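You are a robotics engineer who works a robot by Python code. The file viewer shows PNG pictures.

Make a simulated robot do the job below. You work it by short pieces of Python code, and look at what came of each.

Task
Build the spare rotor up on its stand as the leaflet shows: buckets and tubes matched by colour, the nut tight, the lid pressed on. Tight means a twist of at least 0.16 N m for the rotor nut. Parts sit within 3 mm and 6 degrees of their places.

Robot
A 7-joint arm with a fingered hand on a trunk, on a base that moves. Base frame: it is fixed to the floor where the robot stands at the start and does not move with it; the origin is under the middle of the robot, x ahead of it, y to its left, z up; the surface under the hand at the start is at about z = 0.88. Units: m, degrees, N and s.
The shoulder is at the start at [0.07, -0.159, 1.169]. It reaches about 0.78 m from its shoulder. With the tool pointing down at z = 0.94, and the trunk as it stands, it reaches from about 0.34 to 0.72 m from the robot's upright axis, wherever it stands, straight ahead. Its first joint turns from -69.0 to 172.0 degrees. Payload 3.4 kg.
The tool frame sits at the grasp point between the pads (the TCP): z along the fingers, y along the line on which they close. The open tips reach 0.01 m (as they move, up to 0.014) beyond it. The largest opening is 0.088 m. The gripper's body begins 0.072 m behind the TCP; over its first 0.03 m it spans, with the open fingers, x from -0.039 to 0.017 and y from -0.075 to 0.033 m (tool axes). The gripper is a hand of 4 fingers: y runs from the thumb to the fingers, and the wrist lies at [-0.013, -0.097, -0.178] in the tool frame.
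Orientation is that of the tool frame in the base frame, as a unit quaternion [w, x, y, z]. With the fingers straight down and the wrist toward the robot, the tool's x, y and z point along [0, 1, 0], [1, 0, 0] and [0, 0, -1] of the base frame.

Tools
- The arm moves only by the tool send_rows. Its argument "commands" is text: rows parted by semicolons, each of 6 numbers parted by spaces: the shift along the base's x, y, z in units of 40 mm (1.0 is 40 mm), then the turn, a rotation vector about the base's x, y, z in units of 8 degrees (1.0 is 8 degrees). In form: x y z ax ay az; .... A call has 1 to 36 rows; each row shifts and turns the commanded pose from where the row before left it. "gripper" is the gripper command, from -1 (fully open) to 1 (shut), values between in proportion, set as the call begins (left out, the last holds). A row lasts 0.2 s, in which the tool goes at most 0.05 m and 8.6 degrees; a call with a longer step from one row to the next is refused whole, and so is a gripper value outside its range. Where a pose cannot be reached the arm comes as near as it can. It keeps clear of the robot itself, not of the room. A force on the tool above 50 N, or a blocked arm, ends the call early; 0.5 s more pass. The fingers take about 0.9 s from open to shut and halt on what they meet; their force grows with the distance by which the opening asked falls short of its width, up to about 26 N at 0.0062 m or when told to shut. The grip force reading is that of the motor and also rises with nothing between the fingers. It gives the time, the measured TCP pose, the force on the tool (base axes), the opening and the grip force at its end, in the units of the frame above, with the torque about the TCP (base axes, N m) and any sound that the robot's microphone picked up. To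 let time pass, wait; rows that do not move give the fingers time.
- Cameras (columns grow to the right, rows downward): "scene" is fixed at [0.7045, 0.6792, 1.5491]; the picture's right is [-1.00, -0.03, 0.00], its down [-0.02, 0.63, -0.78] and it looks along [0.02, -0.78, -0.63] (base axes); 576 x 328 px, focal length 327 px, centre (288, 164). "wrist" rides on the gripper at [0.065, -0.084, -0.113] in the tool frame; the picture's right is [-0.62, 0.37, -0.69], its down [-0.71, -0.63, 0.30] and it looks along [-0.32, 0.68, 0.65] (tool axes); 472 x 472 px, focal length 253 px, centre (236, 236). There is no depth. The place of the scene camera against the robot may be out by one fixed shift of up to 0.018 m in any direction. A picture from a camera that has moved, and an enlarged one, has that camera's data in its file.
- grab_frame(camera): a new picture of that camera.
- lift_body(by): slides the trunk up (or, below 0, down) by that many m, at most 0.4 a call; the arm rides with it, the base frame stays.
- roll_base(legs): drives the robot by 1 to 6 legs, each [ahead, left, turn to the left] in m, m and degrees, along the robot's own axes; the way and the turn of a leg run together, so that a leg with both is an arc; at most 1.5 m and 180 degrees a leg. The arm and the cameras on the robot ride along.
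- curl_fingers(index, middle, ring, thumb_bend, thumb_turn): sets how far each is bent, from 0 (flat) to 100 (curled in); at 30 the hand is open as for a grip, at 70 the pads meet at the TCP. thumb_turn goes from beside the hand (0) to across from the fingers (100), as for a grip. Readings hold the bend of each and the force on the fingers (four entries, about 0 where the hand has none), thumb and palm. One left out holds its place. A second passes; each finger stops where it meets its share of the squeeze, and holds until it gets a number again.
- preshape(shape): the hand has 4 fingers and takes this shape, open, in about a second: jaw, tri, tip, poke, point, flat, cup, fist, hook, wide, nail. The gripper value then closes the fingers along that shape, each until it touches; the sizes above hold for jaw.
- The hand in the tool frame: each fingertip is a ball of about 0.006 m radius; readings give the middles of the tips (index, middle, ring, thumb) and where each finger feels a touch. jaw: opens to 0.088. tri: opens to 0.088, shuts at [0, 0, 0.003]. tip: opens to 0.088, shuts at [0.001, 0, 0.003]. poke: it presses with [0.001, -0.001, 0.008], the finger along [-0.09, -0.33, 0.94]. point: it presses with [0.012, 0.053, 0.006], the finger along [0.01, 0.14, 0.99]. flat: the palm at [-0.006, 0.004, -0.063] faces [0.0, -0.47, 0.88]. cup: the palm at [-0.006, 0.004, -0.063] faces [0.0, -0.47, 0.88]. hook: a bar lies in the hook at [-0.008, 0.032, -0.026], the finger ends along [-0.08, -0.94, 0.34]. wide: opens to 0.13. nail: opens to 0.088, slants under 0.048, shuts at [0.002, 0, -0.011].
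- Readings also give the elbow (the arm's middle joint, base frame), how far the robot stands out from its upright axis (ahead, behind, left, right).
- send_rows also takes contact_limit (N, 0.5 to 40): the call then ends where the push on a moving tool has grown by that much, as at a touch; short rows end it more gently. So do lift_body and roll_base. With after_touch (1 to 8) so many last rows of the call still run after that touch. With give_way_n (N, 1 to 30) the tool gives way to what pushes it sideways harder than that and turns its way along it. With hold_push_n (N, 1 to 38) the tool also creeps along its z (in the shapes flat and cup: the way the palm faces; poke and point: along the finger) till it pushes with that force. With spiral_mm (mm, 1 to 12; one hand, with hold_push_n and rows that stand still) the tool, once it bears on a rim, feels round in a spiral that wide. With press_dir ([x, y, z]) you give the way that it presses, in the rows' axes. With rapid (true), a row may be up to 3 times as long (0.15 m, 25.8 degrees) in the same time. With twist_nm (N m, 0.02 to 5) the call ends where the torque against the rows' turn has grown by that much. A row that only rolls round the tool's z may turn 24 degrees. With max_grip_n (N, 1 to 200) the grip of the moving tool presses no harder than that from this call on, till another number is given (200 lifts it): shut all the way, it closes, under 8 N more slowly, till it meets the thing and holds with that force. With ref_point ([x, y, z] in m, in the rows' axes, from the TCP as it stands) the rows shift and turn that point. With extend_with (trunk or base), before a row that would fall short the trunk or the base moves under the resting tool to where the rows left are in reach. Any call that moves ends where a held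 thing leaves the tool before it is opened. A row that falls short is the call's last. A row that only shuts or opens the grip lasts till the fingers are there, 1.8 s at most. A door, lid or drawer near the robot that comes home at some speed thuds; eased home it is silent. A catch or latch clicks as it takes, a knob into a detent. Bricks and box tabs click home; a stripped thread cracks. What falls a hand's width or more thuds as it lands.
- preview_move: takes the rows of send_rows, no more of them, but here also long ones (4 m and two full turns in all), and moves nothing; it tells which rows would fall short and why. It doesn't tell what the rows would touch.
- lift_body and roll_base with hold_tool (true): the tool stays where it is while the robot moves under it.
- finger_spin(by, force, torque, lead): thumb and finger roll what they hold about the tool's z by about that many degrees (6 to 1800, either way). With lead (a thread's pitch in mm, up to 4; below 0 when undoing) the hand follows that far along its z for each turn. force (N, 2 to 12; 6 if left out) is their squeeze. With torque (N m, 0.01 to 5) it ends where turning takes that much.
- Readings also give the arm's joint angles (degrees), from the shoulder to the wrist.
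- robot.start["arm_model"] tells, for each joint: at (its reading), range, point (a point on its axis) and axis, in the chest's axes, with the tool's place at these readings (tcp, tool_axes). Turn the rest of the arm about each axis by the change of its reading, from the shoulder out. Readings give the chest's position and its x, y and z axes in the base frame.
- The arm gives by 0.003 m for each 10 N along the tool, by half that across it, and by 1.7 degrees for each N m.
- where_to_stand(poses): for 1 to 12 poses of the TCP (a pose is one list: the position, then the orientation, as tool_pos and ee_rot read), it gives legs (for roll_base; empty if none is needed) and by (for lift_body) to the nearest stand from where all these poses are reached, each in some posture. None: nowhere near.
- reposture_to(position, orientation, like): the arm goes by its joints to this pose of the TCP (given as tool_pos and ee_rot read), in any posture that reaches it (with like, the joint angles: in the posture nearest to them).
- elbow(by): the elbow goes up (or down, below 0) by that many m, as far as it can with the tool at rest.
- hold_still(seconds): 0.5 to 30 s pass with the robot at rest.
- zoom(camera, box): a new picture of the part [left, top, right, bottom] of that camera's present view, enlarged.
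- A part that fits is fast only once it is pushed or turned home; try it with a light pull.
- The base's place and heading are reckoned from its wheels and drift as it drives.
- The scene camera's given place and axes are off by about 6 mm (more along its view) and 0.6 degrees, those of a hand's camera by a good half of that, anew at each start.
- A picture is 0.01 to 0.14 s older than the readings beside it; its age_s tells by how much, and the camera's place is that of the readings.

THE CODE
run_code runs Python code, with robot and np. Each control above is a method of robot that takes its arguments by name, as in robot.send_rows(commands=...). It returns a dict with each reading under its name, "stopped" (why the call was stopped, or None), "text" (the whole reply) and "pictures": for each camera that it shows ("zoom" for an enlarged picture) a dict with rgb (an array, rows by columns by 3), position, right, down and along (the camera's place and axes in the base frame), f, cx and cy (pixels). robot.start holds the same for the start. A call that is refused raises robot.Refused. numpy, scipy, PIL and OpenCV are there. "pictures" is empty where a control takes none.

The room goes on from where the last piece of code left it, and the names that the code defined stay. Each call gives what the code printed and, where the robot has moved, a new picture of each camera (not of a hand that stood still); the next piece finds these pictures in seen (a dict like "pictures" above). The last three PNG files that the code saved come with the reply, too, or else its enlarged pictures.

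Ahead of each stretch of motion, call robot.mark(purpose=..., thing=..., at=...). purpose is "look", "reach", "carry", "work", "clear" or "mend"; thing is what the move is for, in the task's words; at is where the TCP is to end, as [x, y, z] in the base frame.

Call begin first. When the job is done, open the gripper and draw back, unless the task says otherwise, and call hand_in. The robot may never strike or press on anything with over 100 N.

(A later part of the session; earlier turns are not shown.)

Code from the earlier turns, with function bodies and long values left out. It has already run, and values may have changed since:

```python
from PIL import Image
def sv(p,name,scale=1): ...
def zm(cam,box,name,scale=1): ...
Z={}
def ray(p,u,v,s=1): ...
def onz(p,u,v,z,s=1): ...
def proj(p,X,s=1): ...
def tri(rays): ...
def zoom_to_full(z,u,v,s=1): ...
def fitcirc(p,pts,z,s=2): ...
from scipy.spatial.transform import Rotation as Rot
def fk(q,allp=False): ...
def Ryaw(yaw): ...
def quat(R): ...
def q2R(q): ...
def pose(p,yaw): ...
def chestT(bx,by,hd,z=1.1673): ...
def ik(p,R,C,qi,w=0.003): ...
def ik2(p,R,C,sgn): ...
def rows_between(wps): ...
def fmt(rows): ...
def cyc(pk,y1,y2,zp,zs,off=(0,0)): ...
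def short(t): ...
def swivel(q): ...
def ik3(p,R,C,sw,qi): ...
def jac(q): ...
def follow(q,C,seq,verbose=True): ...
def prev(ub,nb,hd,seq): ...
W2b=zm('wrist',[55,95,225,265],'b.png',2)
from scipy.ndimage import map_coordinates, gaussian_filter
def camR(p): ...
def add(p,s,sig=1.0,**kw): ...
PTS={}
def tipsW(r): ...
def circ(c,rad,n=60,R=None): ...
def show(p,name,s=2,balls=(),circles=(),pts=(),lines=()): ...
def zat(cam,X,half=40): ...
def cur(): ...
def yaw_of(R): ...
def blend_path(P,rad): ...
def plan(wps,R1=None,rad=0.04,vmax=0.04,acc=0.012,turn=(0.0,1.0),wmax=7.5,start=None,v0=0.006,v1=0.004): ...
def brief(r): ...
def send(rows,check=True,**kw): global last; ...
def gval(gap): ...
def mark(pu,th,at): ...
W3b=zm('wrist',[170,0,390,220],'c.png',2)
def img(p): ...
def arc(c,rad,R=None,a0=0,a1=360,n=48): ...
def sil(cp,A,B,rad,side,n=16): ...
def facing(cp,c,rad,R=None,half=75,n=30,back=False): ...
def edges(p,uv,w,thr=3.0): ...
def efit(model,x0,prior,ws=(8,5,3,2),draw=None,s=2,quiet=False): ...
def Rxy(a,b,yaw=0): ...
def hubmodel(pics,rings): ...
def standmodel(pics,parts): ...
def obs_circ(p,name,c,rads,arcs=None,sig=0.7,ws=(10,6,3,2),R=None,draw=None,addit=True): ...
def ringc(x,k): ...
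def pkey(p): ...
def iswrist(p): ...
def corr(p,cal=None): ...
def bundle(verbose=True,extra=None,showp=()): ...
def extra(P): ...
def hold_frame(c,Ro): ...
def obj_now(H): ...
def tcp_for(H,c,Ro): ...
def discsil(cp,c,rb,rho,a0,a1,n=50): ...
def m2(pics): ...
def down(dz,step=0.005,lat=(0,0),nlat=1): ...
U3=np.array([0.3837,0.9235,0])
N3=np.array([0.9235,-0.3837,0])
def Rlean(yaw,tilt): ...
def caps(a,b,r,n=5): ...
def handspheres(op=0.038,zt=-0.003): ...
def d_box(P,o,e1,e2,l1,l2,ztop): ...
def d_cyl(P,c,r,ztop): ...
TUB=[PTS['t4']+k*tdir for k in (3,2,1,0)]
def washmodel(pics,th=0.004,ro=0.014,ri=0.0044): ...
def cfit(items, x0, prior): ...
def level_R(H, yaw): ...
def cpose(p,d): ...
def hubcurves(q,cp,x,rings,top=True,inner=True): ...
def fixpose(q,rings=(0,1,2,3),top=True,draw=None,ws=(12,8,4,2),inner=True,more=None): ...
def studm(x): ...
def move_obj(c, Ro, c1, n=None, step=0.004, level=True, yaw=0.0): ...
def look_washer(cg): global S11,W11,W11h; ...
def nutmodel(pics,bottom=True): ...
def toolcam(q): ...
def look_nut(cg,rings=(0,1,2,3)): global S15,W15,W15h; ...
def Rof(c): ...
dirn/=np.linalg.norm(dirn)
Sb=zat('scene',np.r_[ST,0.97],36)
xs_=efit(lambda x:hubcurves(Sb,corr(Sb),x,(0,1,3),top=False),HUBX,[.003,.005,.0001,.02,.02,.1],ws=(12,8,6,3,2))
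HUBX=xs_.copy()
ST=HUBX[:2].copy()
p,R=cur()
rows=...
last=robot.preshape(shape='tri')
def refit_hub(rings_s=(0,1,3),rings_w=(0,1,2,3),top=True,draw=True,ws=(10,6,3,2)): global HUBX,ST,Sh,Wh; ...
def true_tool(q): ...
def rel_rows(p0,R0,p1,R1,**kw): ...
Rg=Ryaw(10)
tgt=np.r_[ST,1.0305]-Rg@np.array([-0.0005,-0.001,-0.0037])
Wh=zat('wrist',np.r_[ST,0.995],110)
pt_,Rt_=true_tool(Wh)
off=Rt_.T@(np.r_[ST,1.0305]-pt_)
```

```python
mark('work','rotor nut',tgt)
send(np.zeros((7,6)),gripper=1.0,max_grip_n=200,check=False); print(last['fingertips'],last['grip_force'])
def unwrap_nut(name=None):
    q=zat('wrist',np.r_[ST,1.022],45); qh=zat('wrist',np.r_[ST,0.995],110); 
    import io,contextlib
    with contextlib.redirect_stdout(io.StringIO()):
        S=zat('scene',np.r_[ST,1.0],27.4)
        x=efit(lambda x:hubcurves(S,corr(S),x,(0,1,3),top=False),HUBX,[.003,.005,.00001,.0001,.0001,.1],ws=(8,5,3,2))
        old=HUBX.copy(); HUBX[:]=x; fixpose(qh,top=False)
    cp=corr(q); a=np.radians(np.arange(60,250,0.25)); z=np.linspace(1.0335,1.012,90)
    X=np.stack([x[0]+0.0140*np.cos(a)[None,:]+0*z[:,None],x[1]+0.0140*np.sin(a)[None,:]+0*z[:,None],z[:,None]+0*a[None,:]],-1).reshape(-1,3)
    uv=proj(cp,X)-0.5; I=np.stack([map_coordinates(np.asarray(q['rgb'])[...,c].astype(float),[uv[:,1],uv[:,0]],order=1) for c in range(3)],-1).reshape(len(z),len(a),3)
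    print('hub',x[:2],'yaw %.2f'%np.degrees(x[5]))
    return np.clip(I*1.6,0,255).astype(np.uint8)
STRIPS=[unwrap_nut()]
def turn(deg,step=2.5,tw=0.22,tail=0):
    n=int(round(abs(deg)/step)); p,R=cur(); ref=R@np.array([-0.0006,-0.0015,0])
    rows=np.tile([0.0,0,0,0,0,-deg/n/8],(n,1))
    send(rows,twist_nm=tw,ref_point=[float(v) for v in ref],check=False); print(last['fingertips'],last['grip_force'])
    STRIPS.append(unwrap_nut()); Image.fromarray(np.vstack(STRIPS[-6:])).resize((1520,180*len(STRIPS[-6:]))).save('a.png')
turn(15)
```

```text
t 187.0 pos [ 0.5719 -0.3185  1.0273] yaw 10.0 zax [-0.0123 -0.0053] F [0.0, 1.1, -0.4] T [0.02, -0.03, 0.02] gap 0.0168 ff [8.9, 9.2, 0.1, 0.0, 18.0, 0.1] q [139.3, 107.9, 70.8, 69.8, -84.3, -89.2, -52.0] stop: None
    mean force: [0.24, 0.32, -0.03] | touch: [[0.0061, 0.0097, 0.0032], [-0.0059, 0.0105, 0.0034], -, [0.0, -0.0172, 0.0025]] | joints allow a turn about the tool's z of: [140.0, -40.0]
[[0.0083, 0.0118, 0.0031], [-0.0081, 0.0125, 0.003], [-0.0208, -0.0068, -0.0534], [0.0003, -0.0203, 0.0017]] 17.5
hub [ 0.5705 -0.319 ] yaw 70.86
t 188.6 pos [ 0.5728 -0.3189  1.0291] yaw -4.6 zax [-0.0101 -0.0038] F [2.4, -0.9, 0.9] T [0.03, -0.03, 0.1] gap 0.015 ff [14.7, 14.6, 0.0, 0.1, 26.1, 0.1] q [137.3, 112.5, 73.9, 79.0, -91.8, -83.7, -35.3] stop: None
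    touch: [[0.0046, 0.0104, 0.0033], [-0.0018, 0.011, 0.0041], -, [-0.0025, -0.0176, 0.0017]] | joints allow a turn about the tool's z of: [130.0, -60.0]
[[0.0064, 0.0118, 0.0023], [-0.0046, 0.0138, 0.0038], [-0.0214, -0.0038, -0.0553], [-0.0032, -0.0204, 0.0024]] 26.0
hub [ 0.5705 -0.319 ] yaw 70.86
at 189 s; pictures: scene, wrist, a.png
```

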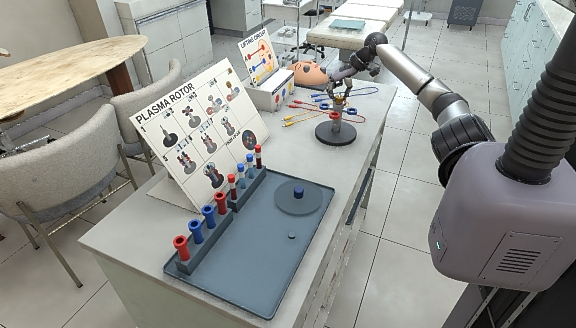

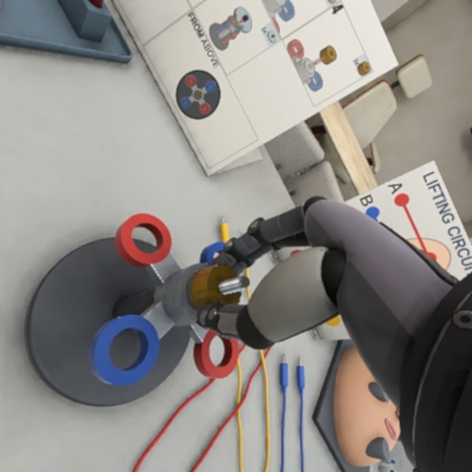

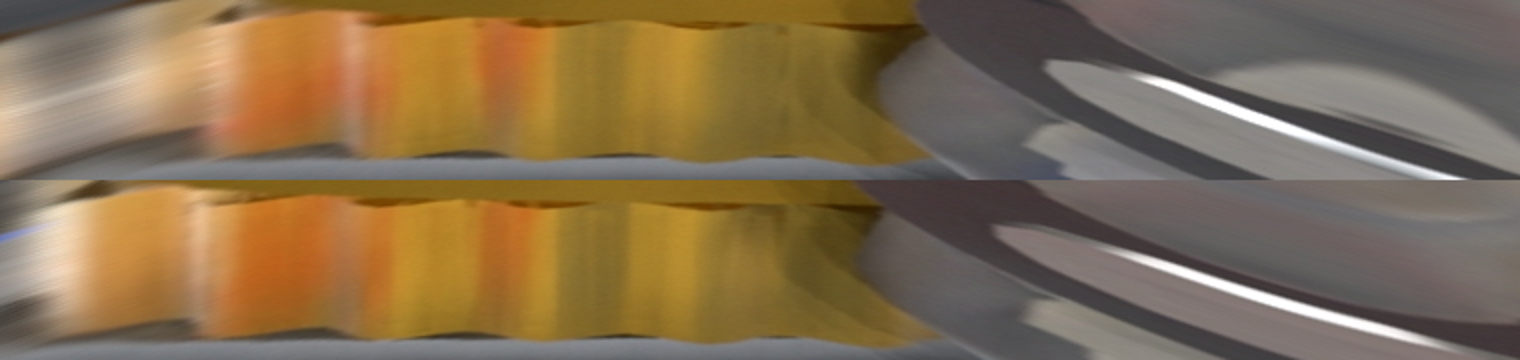

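```python
turn(10)
print(last['text'])
```

```text
t 190.1 pos [ 0.5721 -0.32    1.0284] yaw -14.2 zax [-0.0072 -0.0005] F [0.9, -4.2, 0.2] T [0.01, -0.09, 0.32] gap 0.0147 ff [14.9, 13.1, 0.0, 0.0, 27.9, 0.0] q [135.8, 114.6, 75.1, 84.1, -97.0, -81.2, -23.9] stop: None
    touch: [[0.0059, 0.0103, 0.003], [-0.0064, 0.011, 0.0044], -, [-0.0025, -0.0177, 0.0018]] | joints allow a turn about the tool's z of: [120.0, -70.0]
[[0.0067, 0.0133, 0.0028], [-0.0069, 0.013, 0.0037], [-0.0214, -0.0038, -0.0553], [-0.0032, -0.0204, 0.0024]] 25.9
hub [ 0.5705 -0.319 ] yaw 70.86
time_s: 190.1
tool_pos: [0.5721, -0.32, 1.0284]
ee_rot: [-0.002, 0.789, 0.614, -0.003]
force: [0.9, -4.2, 0.2]
wrist_torque: [0.01, -0.09, 0.32]
finger_gap: 0.0147
grip_force: 25.9
shape: tri
bend: [64.0, 63.0, 100.0, 60.0, 100.0]
finger forces: [14.9, 13.1, 0.0, 0.0, 27.9, 0.0]
fingertips: [[0.0067, 0.0133, 0.0028], [-0.0069, 0.013, 0.0037], [-0.0214, -0.0038, -0.0553], [-0.0032, -0.0204, 0.0024]]
touch: [[0.0059, 0.0103, 0.003], [-0.0064, 0.011, 0.0044], -, [-0.0025, -0.0177, 0.0018]]
joint angles: [135.8, 114.6, 75.1, 84.1, -97.0, -81.2, -23.9]
elbow: [0.2895, -0.1111, 1.0969]
joints allow a turn about the tool's z of: [120.0, -70.0]
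trunk travel left (down, up): [-0.789, 0.051]
robot x, y, heading: [0.3326, 0.3173, -7.5]
stands out: [0.365, 0.259, 0.264, 0.65]
chest position: [0.3297, 0.3089, 1.1658]
chest axes: [[0.992, -0.1265, 0.0], [0.1265, 0.992, 0.0029], [-0.0003, -0.0029, 1.0]]
at 190 s; pictures: scene, wrist, a.png
```

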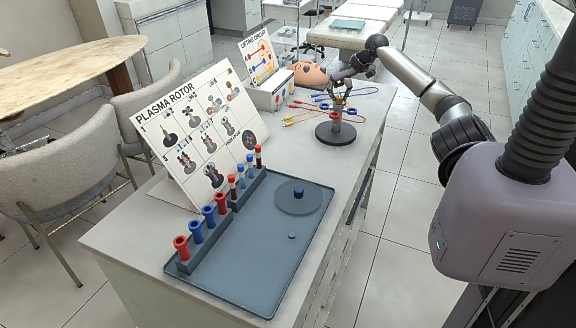

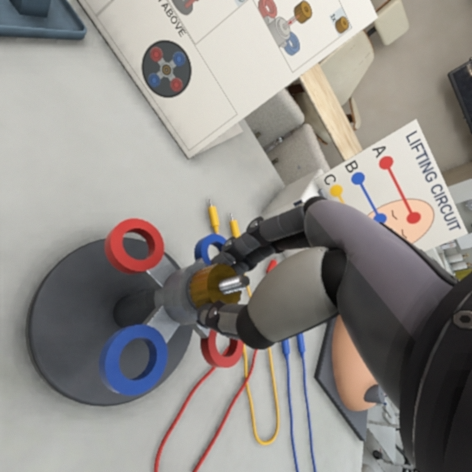

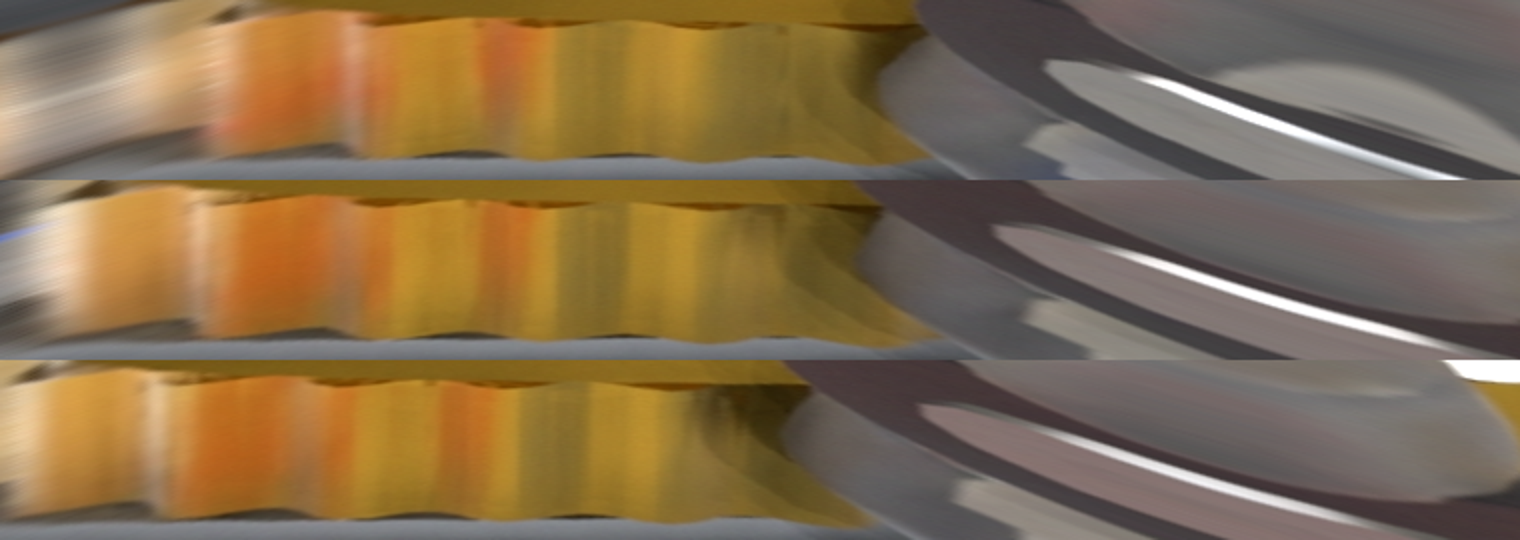

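```python
last=robot.hold_still(seconds=0.5); brief(last)
def buckmodel(pics,body=(0.016,0.05),top=True,tip=False):
    cps=[corr(q) for q in pics]
    def m(x):
        c=x[:3]; R=Rxy(x[3],x[4]); a=R[:,2]; ro,ri,hf,rb=x[5:9]; out=[]
        for q,cp in zip(pics,cps):
            if top: out+=[(q,cp,arc(c,ro,R)),(q,cp,arc(c,ri,R,n=32)),(q,cp,facing(cp,c-a*hf,ro,R,half=70,n=20))]
            out+=[(q,cp,sil(cp,c-a*(body[0]+(0.012 if iswrist(q) else 0)),c-a*body[1],rb,sd,24)) for sd in (1,-1)]
        return out
    return m
BK={}
for n in ('b1','b2','b3','b4'):
    pics=[Z['buck'],W2b]+([W3b] if n!='b1' else [])
    BK[n]=efit(buckmodel(pics),np.r_[PTS[n],0,0,0.014,0.0085,0.012,0.0105],[.002]*3+[.03,.03,.001,.001,.002,.001],ws=(5,3,2),draw=[(W2b,'a.png')])
```

```text
t 190.6 pos [ 0.5716 -0.3231  1.0297] yaw -14.6 zax [-0.0076 -0.0033] F [-0.8, -11.0, 1.6] T [-0.04, -0.02, 0.23] gap 0.0148 ff [16.0, 9.2, 0.1, 0.1, 25.0, 0.0] q [135.7, 114.5, 75.4, 84.0, -97.4, -81.2, -23.7] stop: None
    mean force: [-0.49, -8.8, 1.61] | touch: [[0.0051, 0.0119, 0.0033], [-0.0043, 0.0086, 0.0069], -, [0.0033, -0.0155, 0.0025]]
efit n 294 inl 281 med 0.21 x [0.9514 0.248  0.98   0.0038 0.0012 0.0139 0.0083 0.0119 0.0103] sd [0.0001 0.     0.0001 0.0014 0.0027 0.     0.     0.0001 0.    ]
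efit n 420 inl 389 med 0.23 x [ 0.9322  0.2016  0.98   -0.0038 -0.0042  0.0139  0.0082  0.012   0.0103] sd [0.     0.     0.     0.0014 0.0019 0.     0.     0.     0.    ]
efit n 442 inl 427 med 0.05 x [ 0.9131  0.1555  0.98   -0.0041 -0.0025  0.0139  0.0082  0.0119  0.0101] sd [0.     0.     0.     0.0016 0.0018 0.     0.     0.0001 0.    ]
efit n 444 inl 432 med 0.05 x [ 0.894   0.1094  0.98   -0.0011  0.0028  0.0139  0.0082  0.0119  0.0101] sd [0.     0.0001 0.     0.0021 0.0017 0.     0.     0.0001 0.    ]
at 191 s; pictures: scene, wrist, a.png
```

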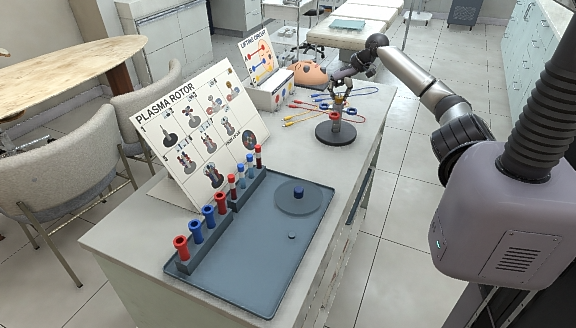

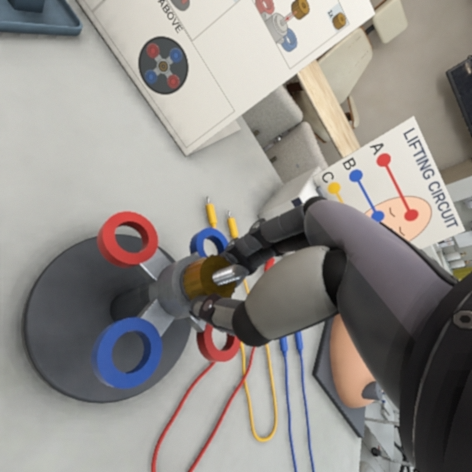

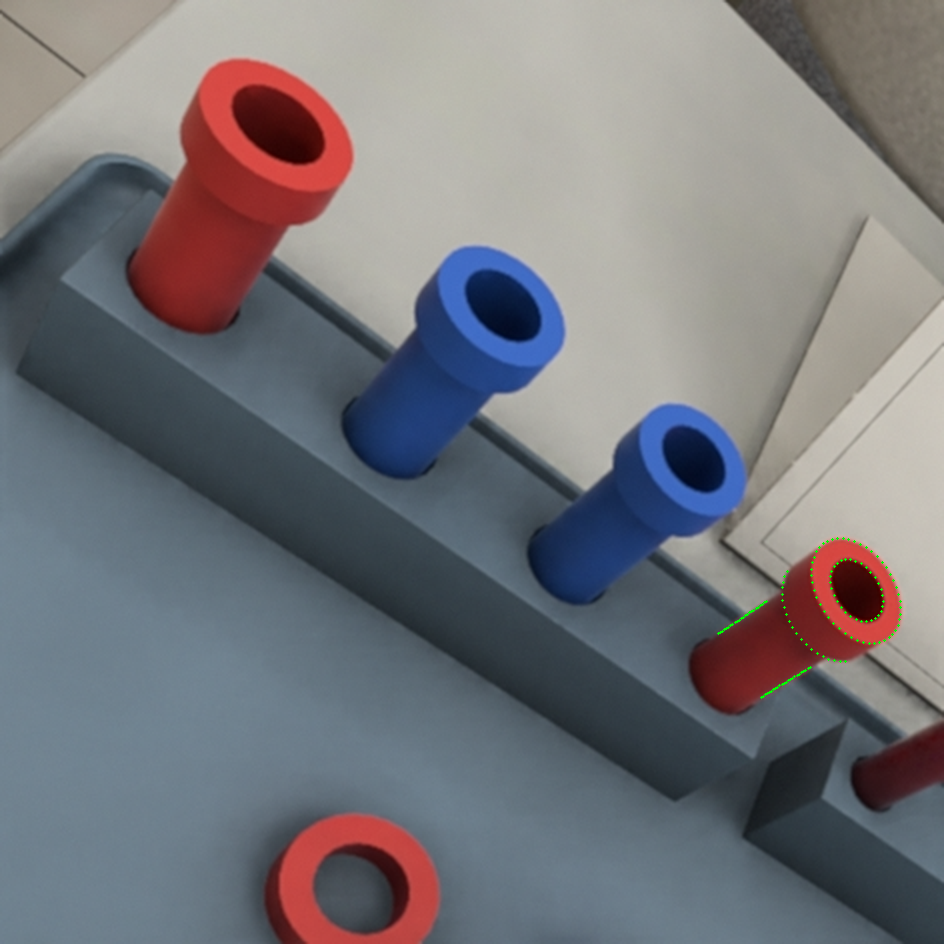

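```python
mark('clear','rotor nut',[*ST,1.08])
send(np.zeros((3,6)),gripper=gval(0.05),check=False); print(last['fingertips'])
refit_hub(top=False)
```

```text
t 192.9 pos [ 0.5721 -0.3208  1.0291] yaw -14.8 zax [-0.0091 -0.0045] F [-0.1, -0.1, 0.9] T [-0.06, -0.02, 0.01] gap 0.05 ff [0.1, 0.0, 0.0, 0.0, 0.0, 0.0] q [135.6, 114.3, 75.3, 83.7, -97.3, -81.2, -23.7] stop: None
    mean force: [-1.63, -3.76, -0.31] | joints allow a turn about the tool's z of: [120.0, -70.0]
[[0.0082, 0.0315, 0.0031], [-0.0066, 0.0324, 0.0045], [-0.0206, -0.0063, -0.0469], [0.0001, -0.0326, 0.0015]]
efit n 284 inl 272 med 0.22 x [ 0.5704 -0.3192  1.0102  0.0001  0.      1.2365] sd [0.     0.0001 0.     0.0001 0.0001 0.001 ]
hub moved [-0.0001 -0.0003 -0.    ] yaw 70.8484567154982
efit n 318 inl 294 med 0.24 x [-0.0011  0.0008  0.0002 -0.0019 -0.0062  0.0029] sd [0.0002 0.0001 0.0001 0.0009 0.001  0.0004]
at 193 s; pictures: scene, wrist, b.png, a.png
```

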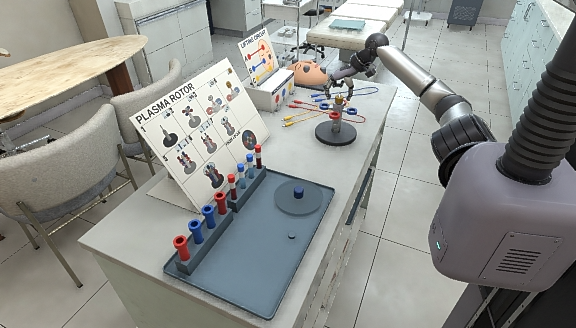

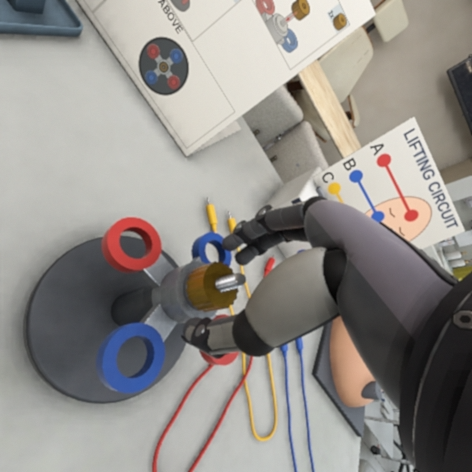

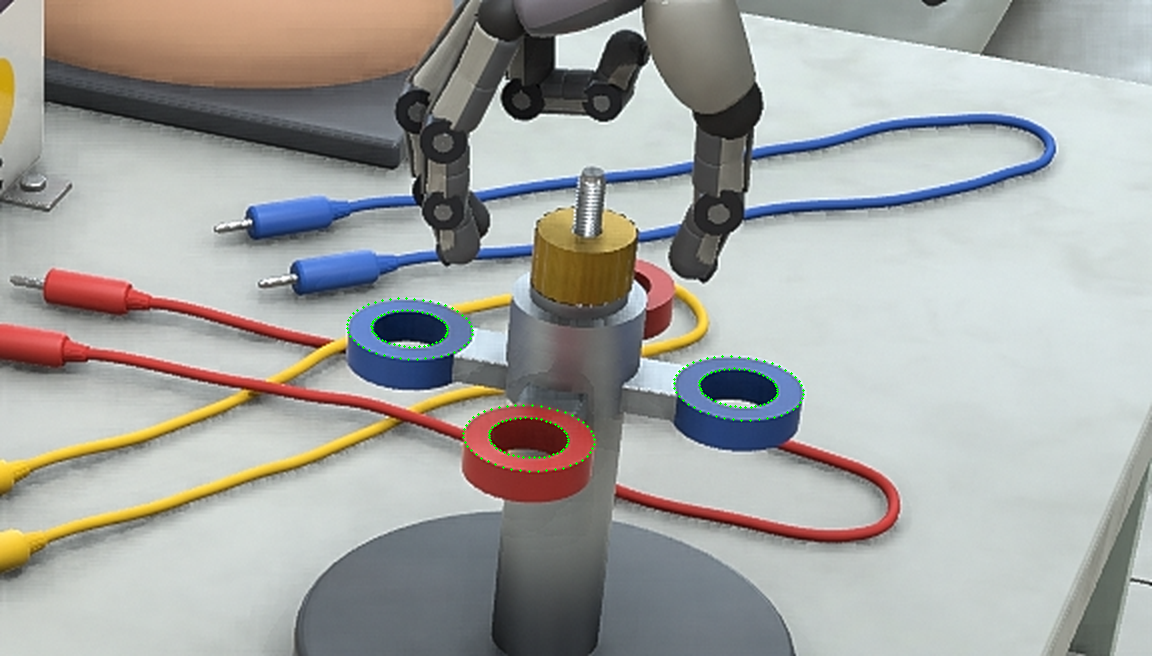

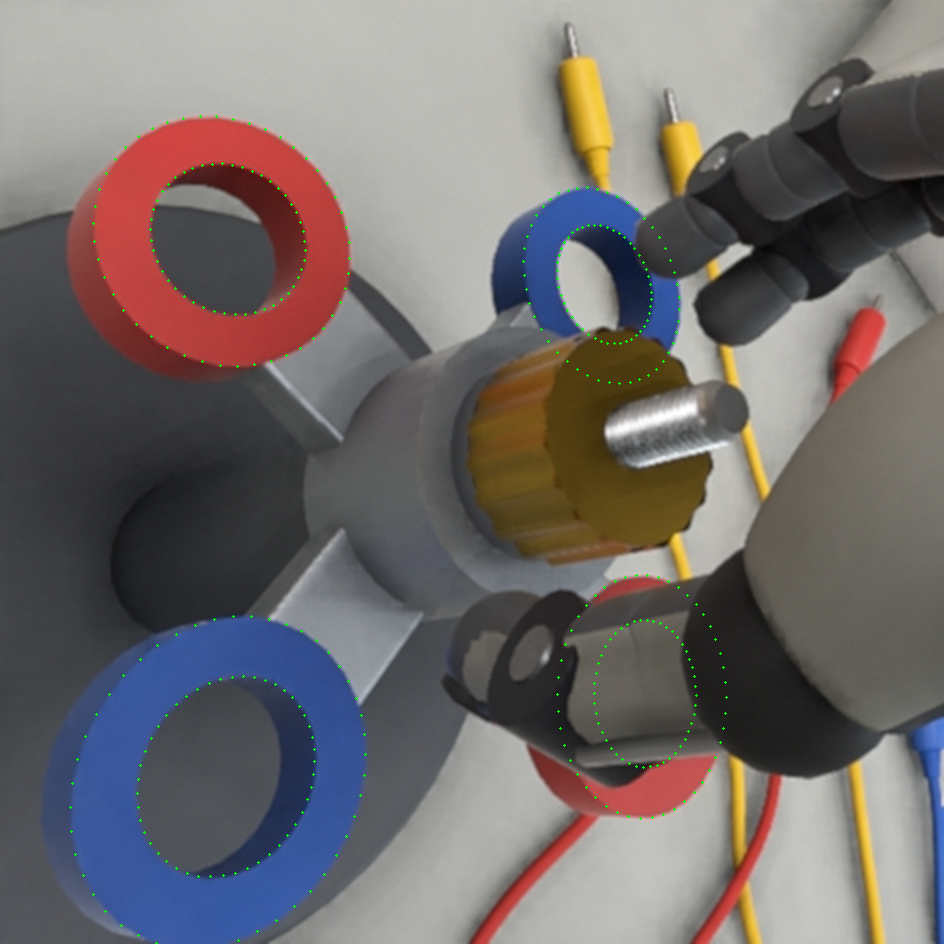

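```python
STRIPS.append(unwrap_nut()); Image.fromarray(np.vstack(STRIPS[-6:])).resize((1520,180*len(STRIPS[-6:]))).save('c.png')
BD=np.array([0.0139,0.0082,0.012,0.0102])
GOFF=np.array([-0.0003,-0.002,-0.0015])   # bucket top centre in the tool frame when gripped
def go_pick(c,yaw,thing,goff,hover=0.022,gap=0.05,zlift=1.085):
    p,R=cur(); Rg=Ryaw(yaw); t=c-Rg@goff
    mark('reach',thing,t)
    wps=[[p[0],p[1],zlift+0.015],np.r_[t[:2]-N3[:2]*0.03-U3[:2]*0.03,t[2]+0.085],t+[0,0,hover]]
    rows=plan(wps,Rg,rad=[(0.03,0.05),(0.1,0.06)],turn=(1.0+max(0.01,zlift-0.02-p[2]),0.9),vmax=0.044,acc=0.011)
    send(rows,gripper=gval(gap)); return t
def look_bucket_rack(n):
    global Wb_
    x=BK[n]; Wb_=zat('wrist',x[:3]-[0,0,0.015],75)
    x=efit(buckmodel([Wb_],body=(0.014,0.05)),np.r_[x[:5],BD],[.002]*3+[.003,.003,1e-5,1e-5,1e-4,1e-4],ws=(12,8,4,2),draw=[(Wb_,'a.png')])
    pc,Rc=toolcam(Wb_); print('vs earlier',x[:3]-BK[n][:3],'in tool',Rc.T@(x[:3]-pc)); return x,pc,Rc
t=go_pick(BK['b4'][:3],-23,'red bucket',GOFF)
xb,pc,Rc=look_bucket_rack('b4')
```

```text
hub [ 0.5704 -0.3192] yaw 70.85
t 197.6 pos [0.8953 0.1111 0.9995] yaw -23.0 zax [-0.0039  0.0022] F [-0.5, 0.4, -0.7] T [0.0, 0.01, -0.02] gap 0.0501 ff [0.0, 0.0, 0.0, 0.0, 0.0, 0.0] q [111.3, 40.1, 63.7, 96.9, -112.3, -65.4, 79.6] stop: None
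    joints allow a turn about the tool's z of: [100.0, -130.0]
efit n 148 inl 146 med 0.04 x [ 0.8939  0.1099  0.9802 -0.0017  0.0047  0.0139  0.0084  0.0119  0.0102] sd [0.0001 0.0002 0.0002 0.0023 0.0014 0.     0.     0.0001 0.    ]
vs earlier [-0.      0.0005  0.0002] in tool [-0.0021 -0.0021  0.0179]
at 198 s; pictures: scene, wrist, c.png, a.png
```

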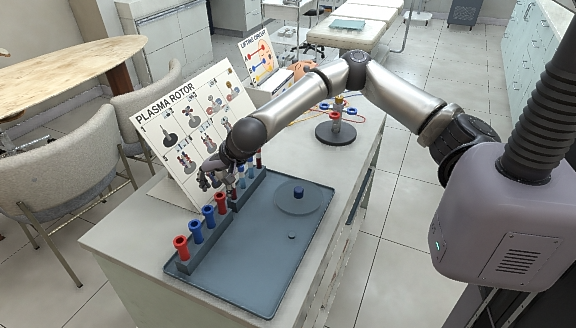

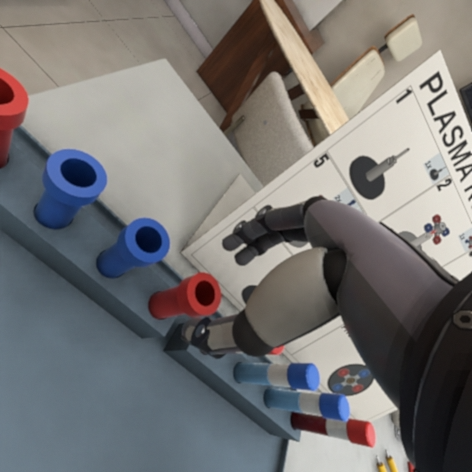

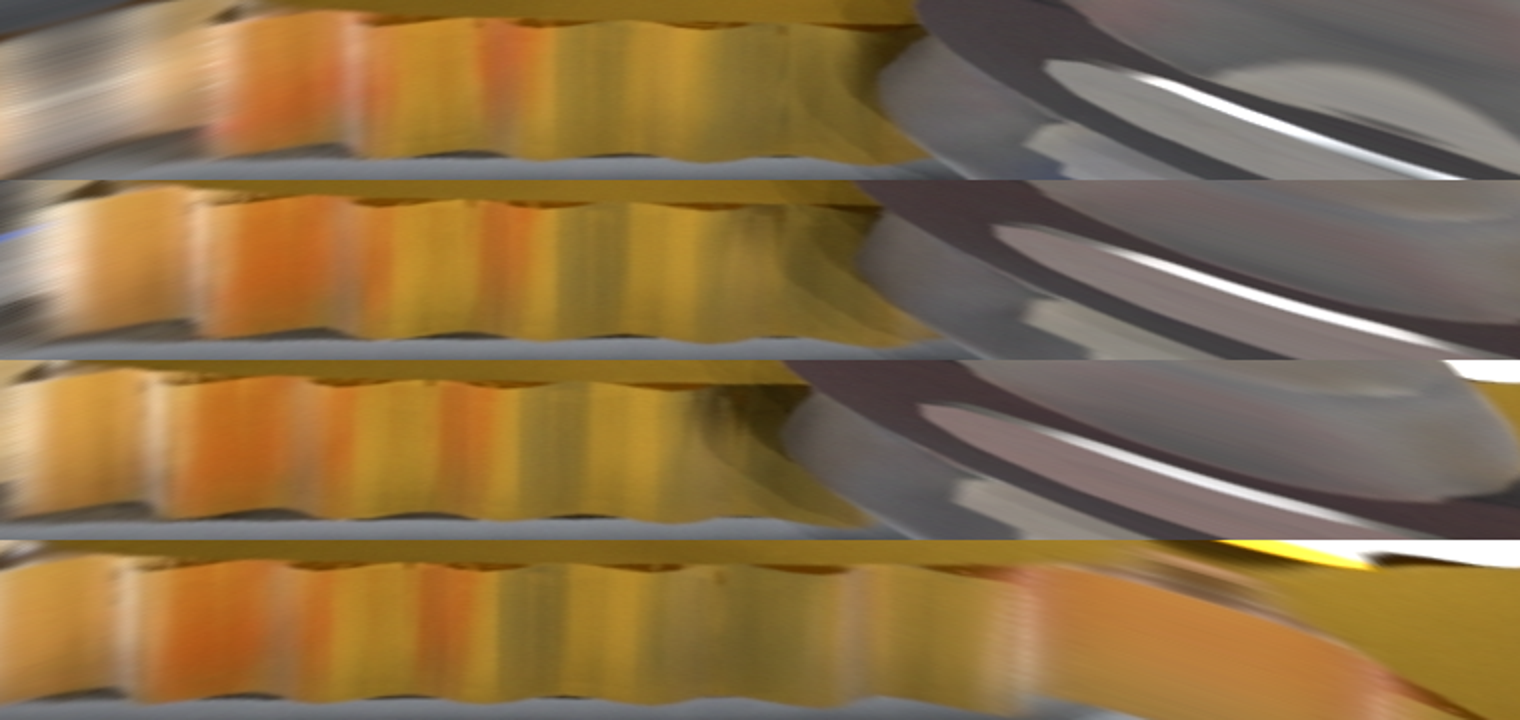

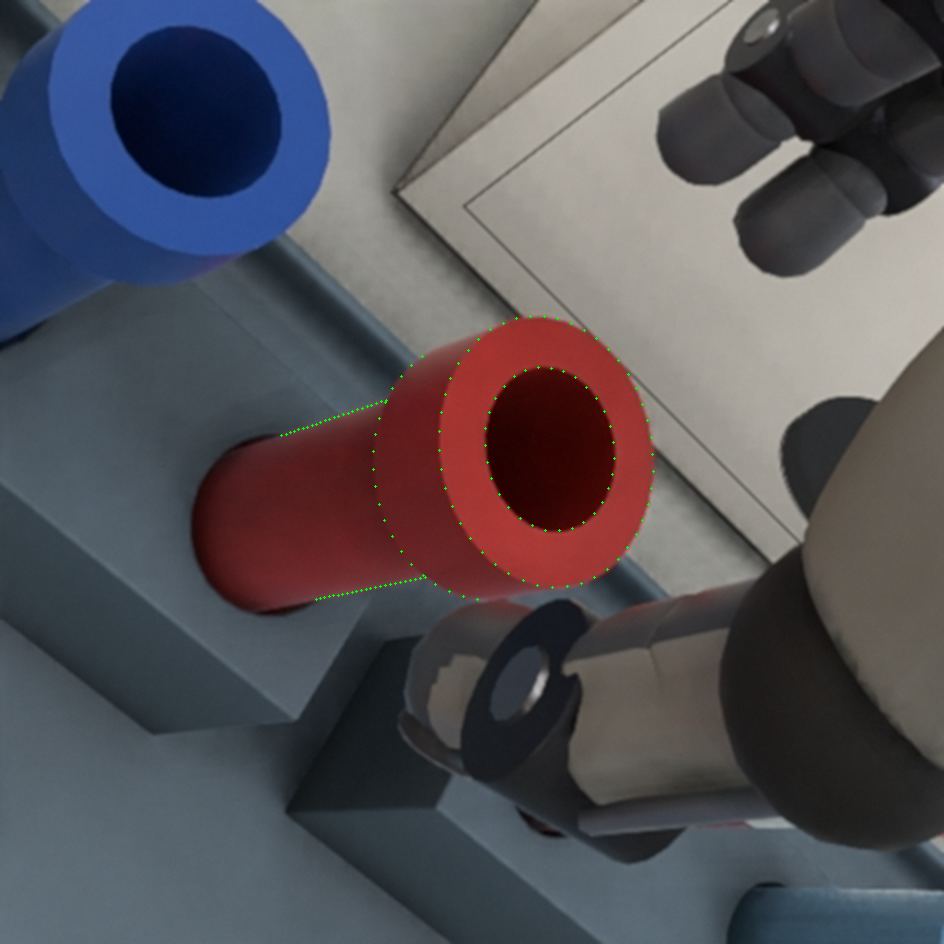

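```python
BD=np.array([0.0139,0.0083,0.012,0.0102])
GOFF=np.array([-0.0003,-0.0012,-0.002])
def grip_at(x,pc,Rc,goff,force,wait=6):
    d=Rc@(Rc.T@(x[:3]-pc)-goff); p,R=cur()
    send(plan([p+d],None,vmax=0.012),check=False)
    send(np.zeros((wait,6)),gripper=1.0,max_grip_n=force,check=False); print(last['fingertips'],last['grip_force'])
def look_held_bucket(H0=None,body=(0.014,0.05),draw='a.png'):
    p,R=cur(); c=p+R@GOFF if H0 is None else obj_now(H0)[0]
    q=zat('wrist',c-[0,0,0.03],75)
    x=efit(buckmodel([q],body=body),np.r_[c,0,0,BD],[.002]*3+[.03,.03,1e-5,1e-5,1e-4,1e-4],ws=(14,10,6,3,2),draw=[(q,draw)])
    pc,Rc=toolcam(q); H=(Rc.T@(x[:3]-pc),Rc.T@Rxy(x[3],x[4])); print('in tool',H[0],'axis',H[1][:,2]); return H
grip_at(xb,pc,Rc,GOFF,10)
Hb=look_held_bucket()
```

```text
t 198.6 pos [0.8941 0.1089 0.9782] yaw -23.0 zax [-0.0022  0.0033] F [-0.3, -0.1, 0.2] T [-0.01, 0.03, 0.0] gap 0.0501 ff [0.0, 0.0, 0.0, 0.0, 0.0, 0.0] q [109.8, 40.1, 62.2, 97.3, -114.6, -63.6, 81.7] stop: None
    joints allow a turn about the tool's z of: [110.0, -130.0]
t 201.2 pos [0.8941 0.1092 0.9781] yaw -23.0 zax [-0.0022  0.0033] F [-0.2, 0.5, 0.3] T [0.0, 0.04, 0.01] gap 0.0225 ff [3.3, 3.7, 0.0, 0.0, 7.0, 0.1] q [109.7, 40.1, 62.2, 97.4, -114.6, -63.6, 81.7] stop: None
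    mean force: [-0.1, 0.01, -0.07] | touch: [[0.0059, 0.0125, 0.0032], [-0.0069, 0.0117, 0.0036], -, [-0.0004, -0.0138, 0.0019]] | joints allow a turn about the tool's z of: [110.0, -130.0]
[[0.007, 0.0156, 0.003], [-0.0081, 0.0163, 0.0032], [-0.0209, -0.0048, -0.0538], [-0.0003, -0.0181, 0.002]] 7.2
efit n 131 inl 126 med 0.09 x [0.8964 0.1082 0.9811 0.0159 0.011  0.0139 0.0084 0.012  0.0104] sd [0.0001 0.0002 0.0002 0.003  0.0017 0.     0.     0.0001 0.    ]
in tool [-0.0009 -0.0001 -0.0028] axis [-0.0086  0.0125 -0.9999]
at 201 s; pictures: scene, wrist, a.png
```

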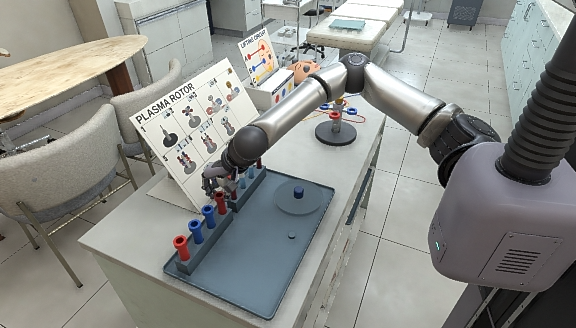

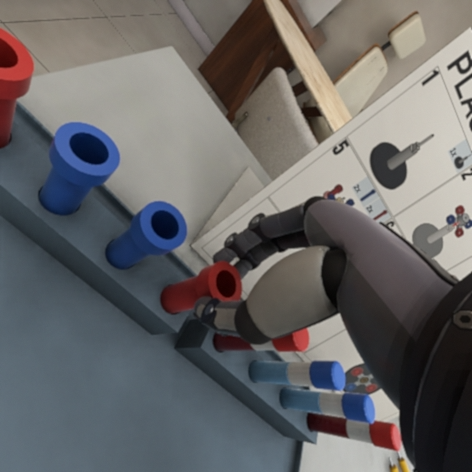

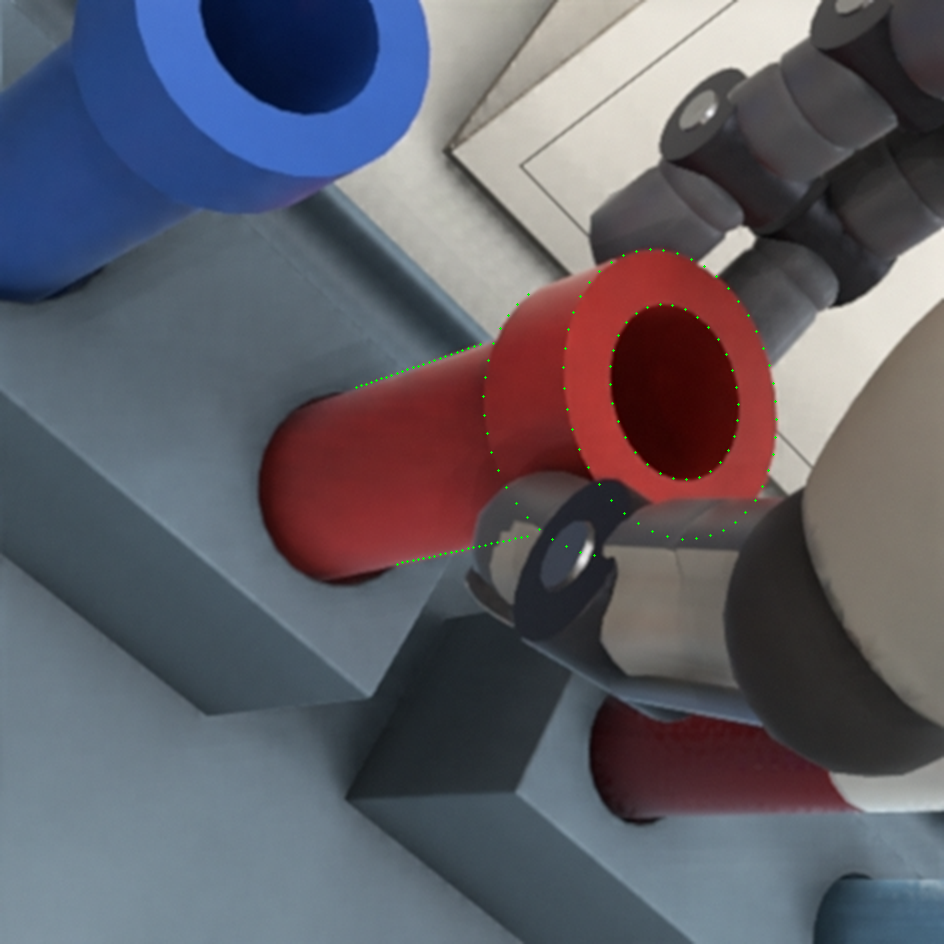

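```python
def ringpos(k): return HUBX[:3]+np.array([0.0481*np.cos(HUBX[5]+k*np.pi/2),0.0481*np.sin(HUBX[5]+k*np.pi/2),-0.0201])
OBST={'t%d'%(i+1):(TUB[i],0.009,0.999) for i in range(4)}
for n in BK: OBST[n]=(BK[n][:3],0.014,0.980)
OBST['knob']=(PTS['knob'],0.014,0.92)
def rotor_obst(): return {'boss':(np.r_[ST,0],0.019,1.011),'nut':(np.r_[ST,0],0.014,1.031),'stud':(np.r_[ST,0],0.004,1.049)}
def clearance(rows,H,L,rad,skip=(),skip0=3):
    p,R=cur(); res={}
    ob=dict(OBST); ob.update(rotor_obst())
    for i,r in enumerate(rows):
        for k in range(4):
            p=p+r[:3]*0.01; R=Rot.from_rotvec(np.radians(r[3:]*2)).as_matrix()@R
            c=p+R@H[0]; a=R@H[1][:,2]; P=c-np.outer(np.linspace(0,L-rad,12),a)
            for n,(cc,rr,zt) in ob.items():
                if n in skip: continue
                res[n]=min(res.get(n,9),(d_cyl(P,cc,rr,zt)-rad).min())
    return {n:round(v*1e3) for n,v in res.items() if v<0.03}
def carry_plan(H,k,yaw,L,ztarget_bottom,zover,lift=0.055,over=False):
    p,R=cur(); rp=ringpos(k); Rt=level_R(H,yaw); pt=np.r_[rp[:2],ztarget_bottom+L]-Rt@H[0]
    a=R@H[1][:,2]; p1=p+a*(lift+0.03)
    p2=p1-N3*0.07-U3*0.04; p2[2]=max(p1[2]+0.03,zover-0.03)
    wps=[p1,p2,np.r_[pt[:2],zover],pt]
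    return plan(wps,Rt,rad=[(0.03,0.04),(0.04,0.12),(0.05,0.04)],turn=(1.0+lift+0.01,-0.02),vmax=0.044,acc=0.009,v0=0.006,v1=0.004),pt
BL=0.096
rows,pt=carry_plan(Hb,2,-19,BL,0.998,1.165); print(len(rows),clearance(rows,Hb,BL,0.0102,skip=('b4',)))
mark('carry','red bucket',np.r_[pt[:2],1.0])
del OBST['b4']
send(rows); print(last['fingertips'])
p,R=cur(); c,Ro=obj_now(Hb)
Wk=zat('wrist',c-[0,0,0.05],85); Sk=zat('scene',c-[0,0,0.06],27.4); sv(Wk,'a.png',2); sv(Sk,'b.png',2)
```

```text
22 {'t1': 28, 'b3': 26, 'boss': 19, 'nut': 24, 'stud': 19}
t 206.7 pos [ 0.5548 -0.3618  1.0912] yaw -19.4 zax [ 0.0076 -0.0142] F [-0.5, -0.2, 0.3] T [0.02, 0.02, 0.03] gap 0.0207 ff [2.6, 3.9, 0.1, 0.0, 6.4, 0.0] q [145.4, 106.2, 78.9, 70.1, -103.4, -89.7, -26.8] stop: None
    touch: [[0.006, 0.0117, 0.0027], [-0.0057, 0.0122, 0.0032], -, [-0.0014, -0.0141, 0.0025]] | joints allow a turn about the tool's z of: [110.0, -40.0]
[[0.0068, 0.0151, 0.0028], [-0.007, 0.0162, 0.0028], [-0.0206, -0.0039, -0.0547], [-0.0004, -0.0176, 0.0029]]
at 207 s; pictures: scene, wrist, a.png, b.png
```

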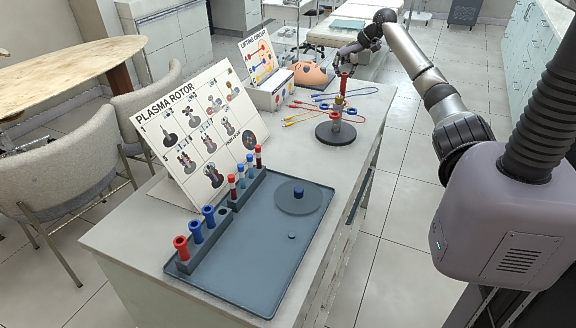

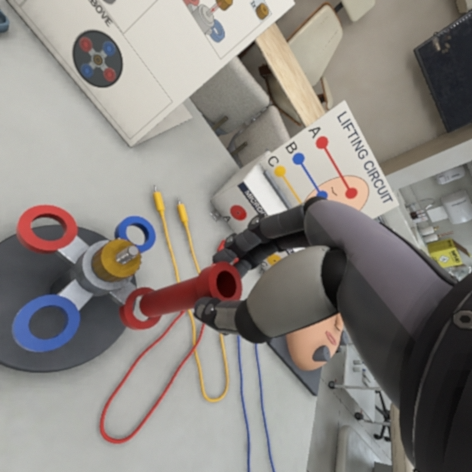

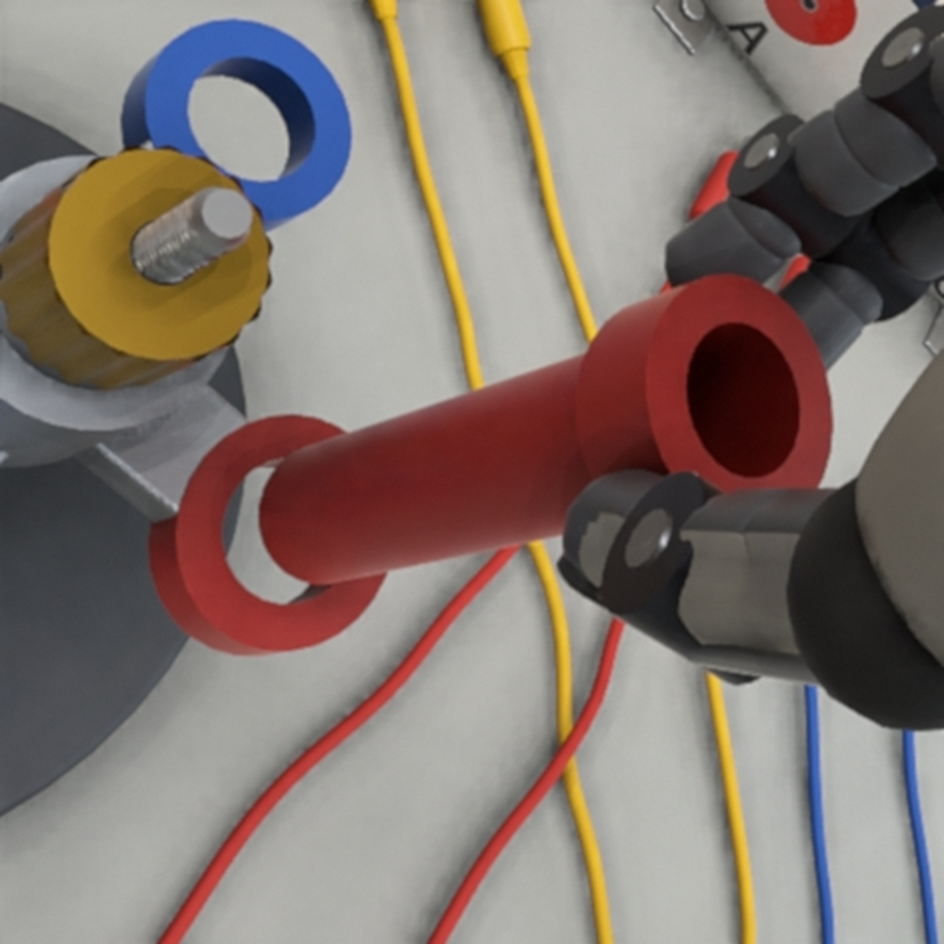

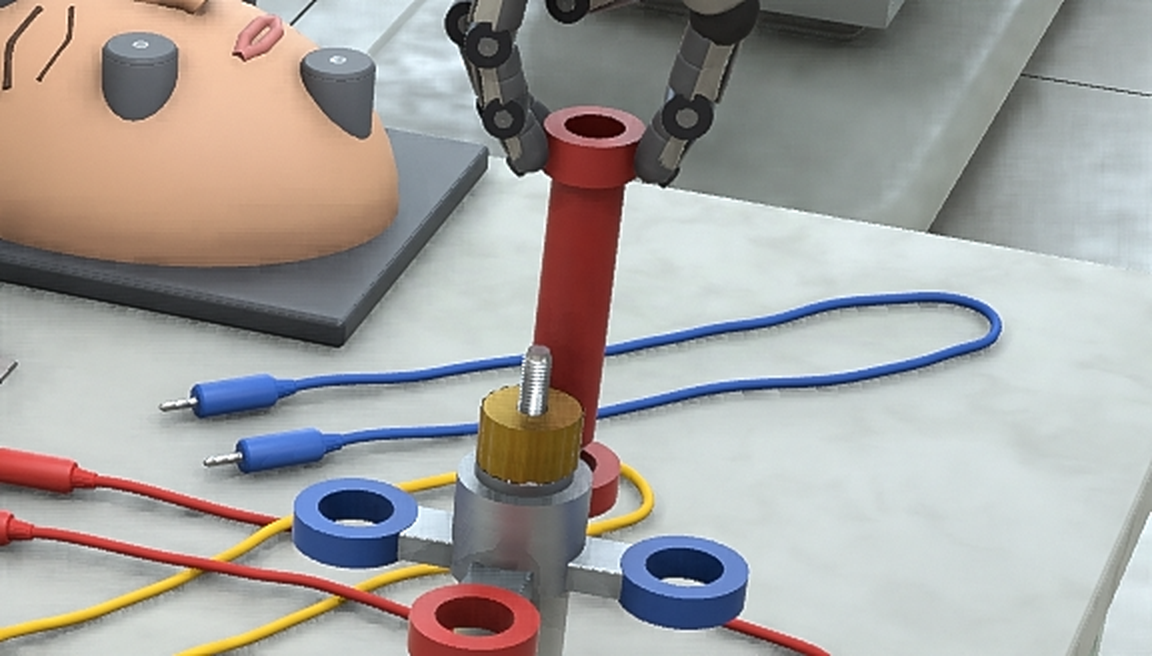

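```python
def sphsil(cp,c,rad,a,half=70,n=20):
    v=c-cp['position']; d=np.linalg.norm(v); v/=d; e1=-(a-v*(a@v)); e1/=np.linalg.norm(e1); e2=np.cross(v,e1); s=rad/d
    t=np.radians(np.linspace(-half,half,n)); return c-v*rad*s+rad*np.sqrt(1-s*s)*(np.outer(np.cos(t),e1)+np.outer(np.sin(t),e2))
def longmodel(pics,tipin,top=True):
    base=buckmodel(pics,body=(0.015,0.078),top=top); cps=[corr(q) for q in pics]
    def m(x):
        a=Rxy(x[3],x[4])[:,2]
        return base(x)+[(q,cp,sphsil(cp,x[:3]-a*(x[9]-x[8]),x[8],a)) for q,cp,t in zip(pics,cps,tipin) if t]
    return m
def look_place_bucket(k,H,rings=(0,1,2,3),stip=True,more=None,Lprior=1e-4):
    global Wk,Sk,Wkh
    c,Ro=obj_now(H)
    Wk=zat('wrist',c-[0,0,0.05],85); Sk=zat('scene',c-[0,0,0.06],27.4); Wkh=zat('wrist',np.r_[ST,0.99],100)
    fixpose(Wkh,rings,top=False,more=more,draw='c.png')
    pt_,Rt_=true_tool(Wk); c=pt_+Rt_@H[0]; a=Rt_@H[1][:,2]
    x=efit(longmodel([Wk,Sk],[1,stip]),np.r_[c,-a[1],a[0],BD,BL],[.002]*3+[.03,.03,1e-5,1e-5,1e-4,1e-4,Lprior],ws=(12,8,5,3,2),draw=[(Wk,'a.png'),(Sk,'b.png')])
    a=Rxy(x[3],x[4])[:,2]; tip=x[:3]-a*x[9]; rp=ringpos(k)
    print('tip off',tip-rp,'top off',x[:2]-rp[:2],'tilt',np.degrees(x[3:5])); return x
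xk=look_place_bucket(2,Hb,stip=False,Lprior=0.003)
```

```text
efit n 359 inl 342 med 0.25 x [-0.0012  0.0001 -0.0004 -0.001  -0.0045  0.0031] sd [0.0003 0.0003 0.0002 0.0012 0.0014 0.0004]
efit n 302 inl 284 med 0.12 x [ 0.5551 -0.365   1.0935  0.0068 -0.0071  0.0141  0.0085  0.0119  0.0102  0.1015] sd [0.     0.0001 0.0001 0.0015 0.0009 0.     0.     0.0001 0.     0.0003]
tip off [0.0012 0.0004 0.0019] top off [ 0.0004 -0.0003] tilt [ 0.3874 -0.4061]
at 207 s; pictures: c.png, a.png, b.png
```

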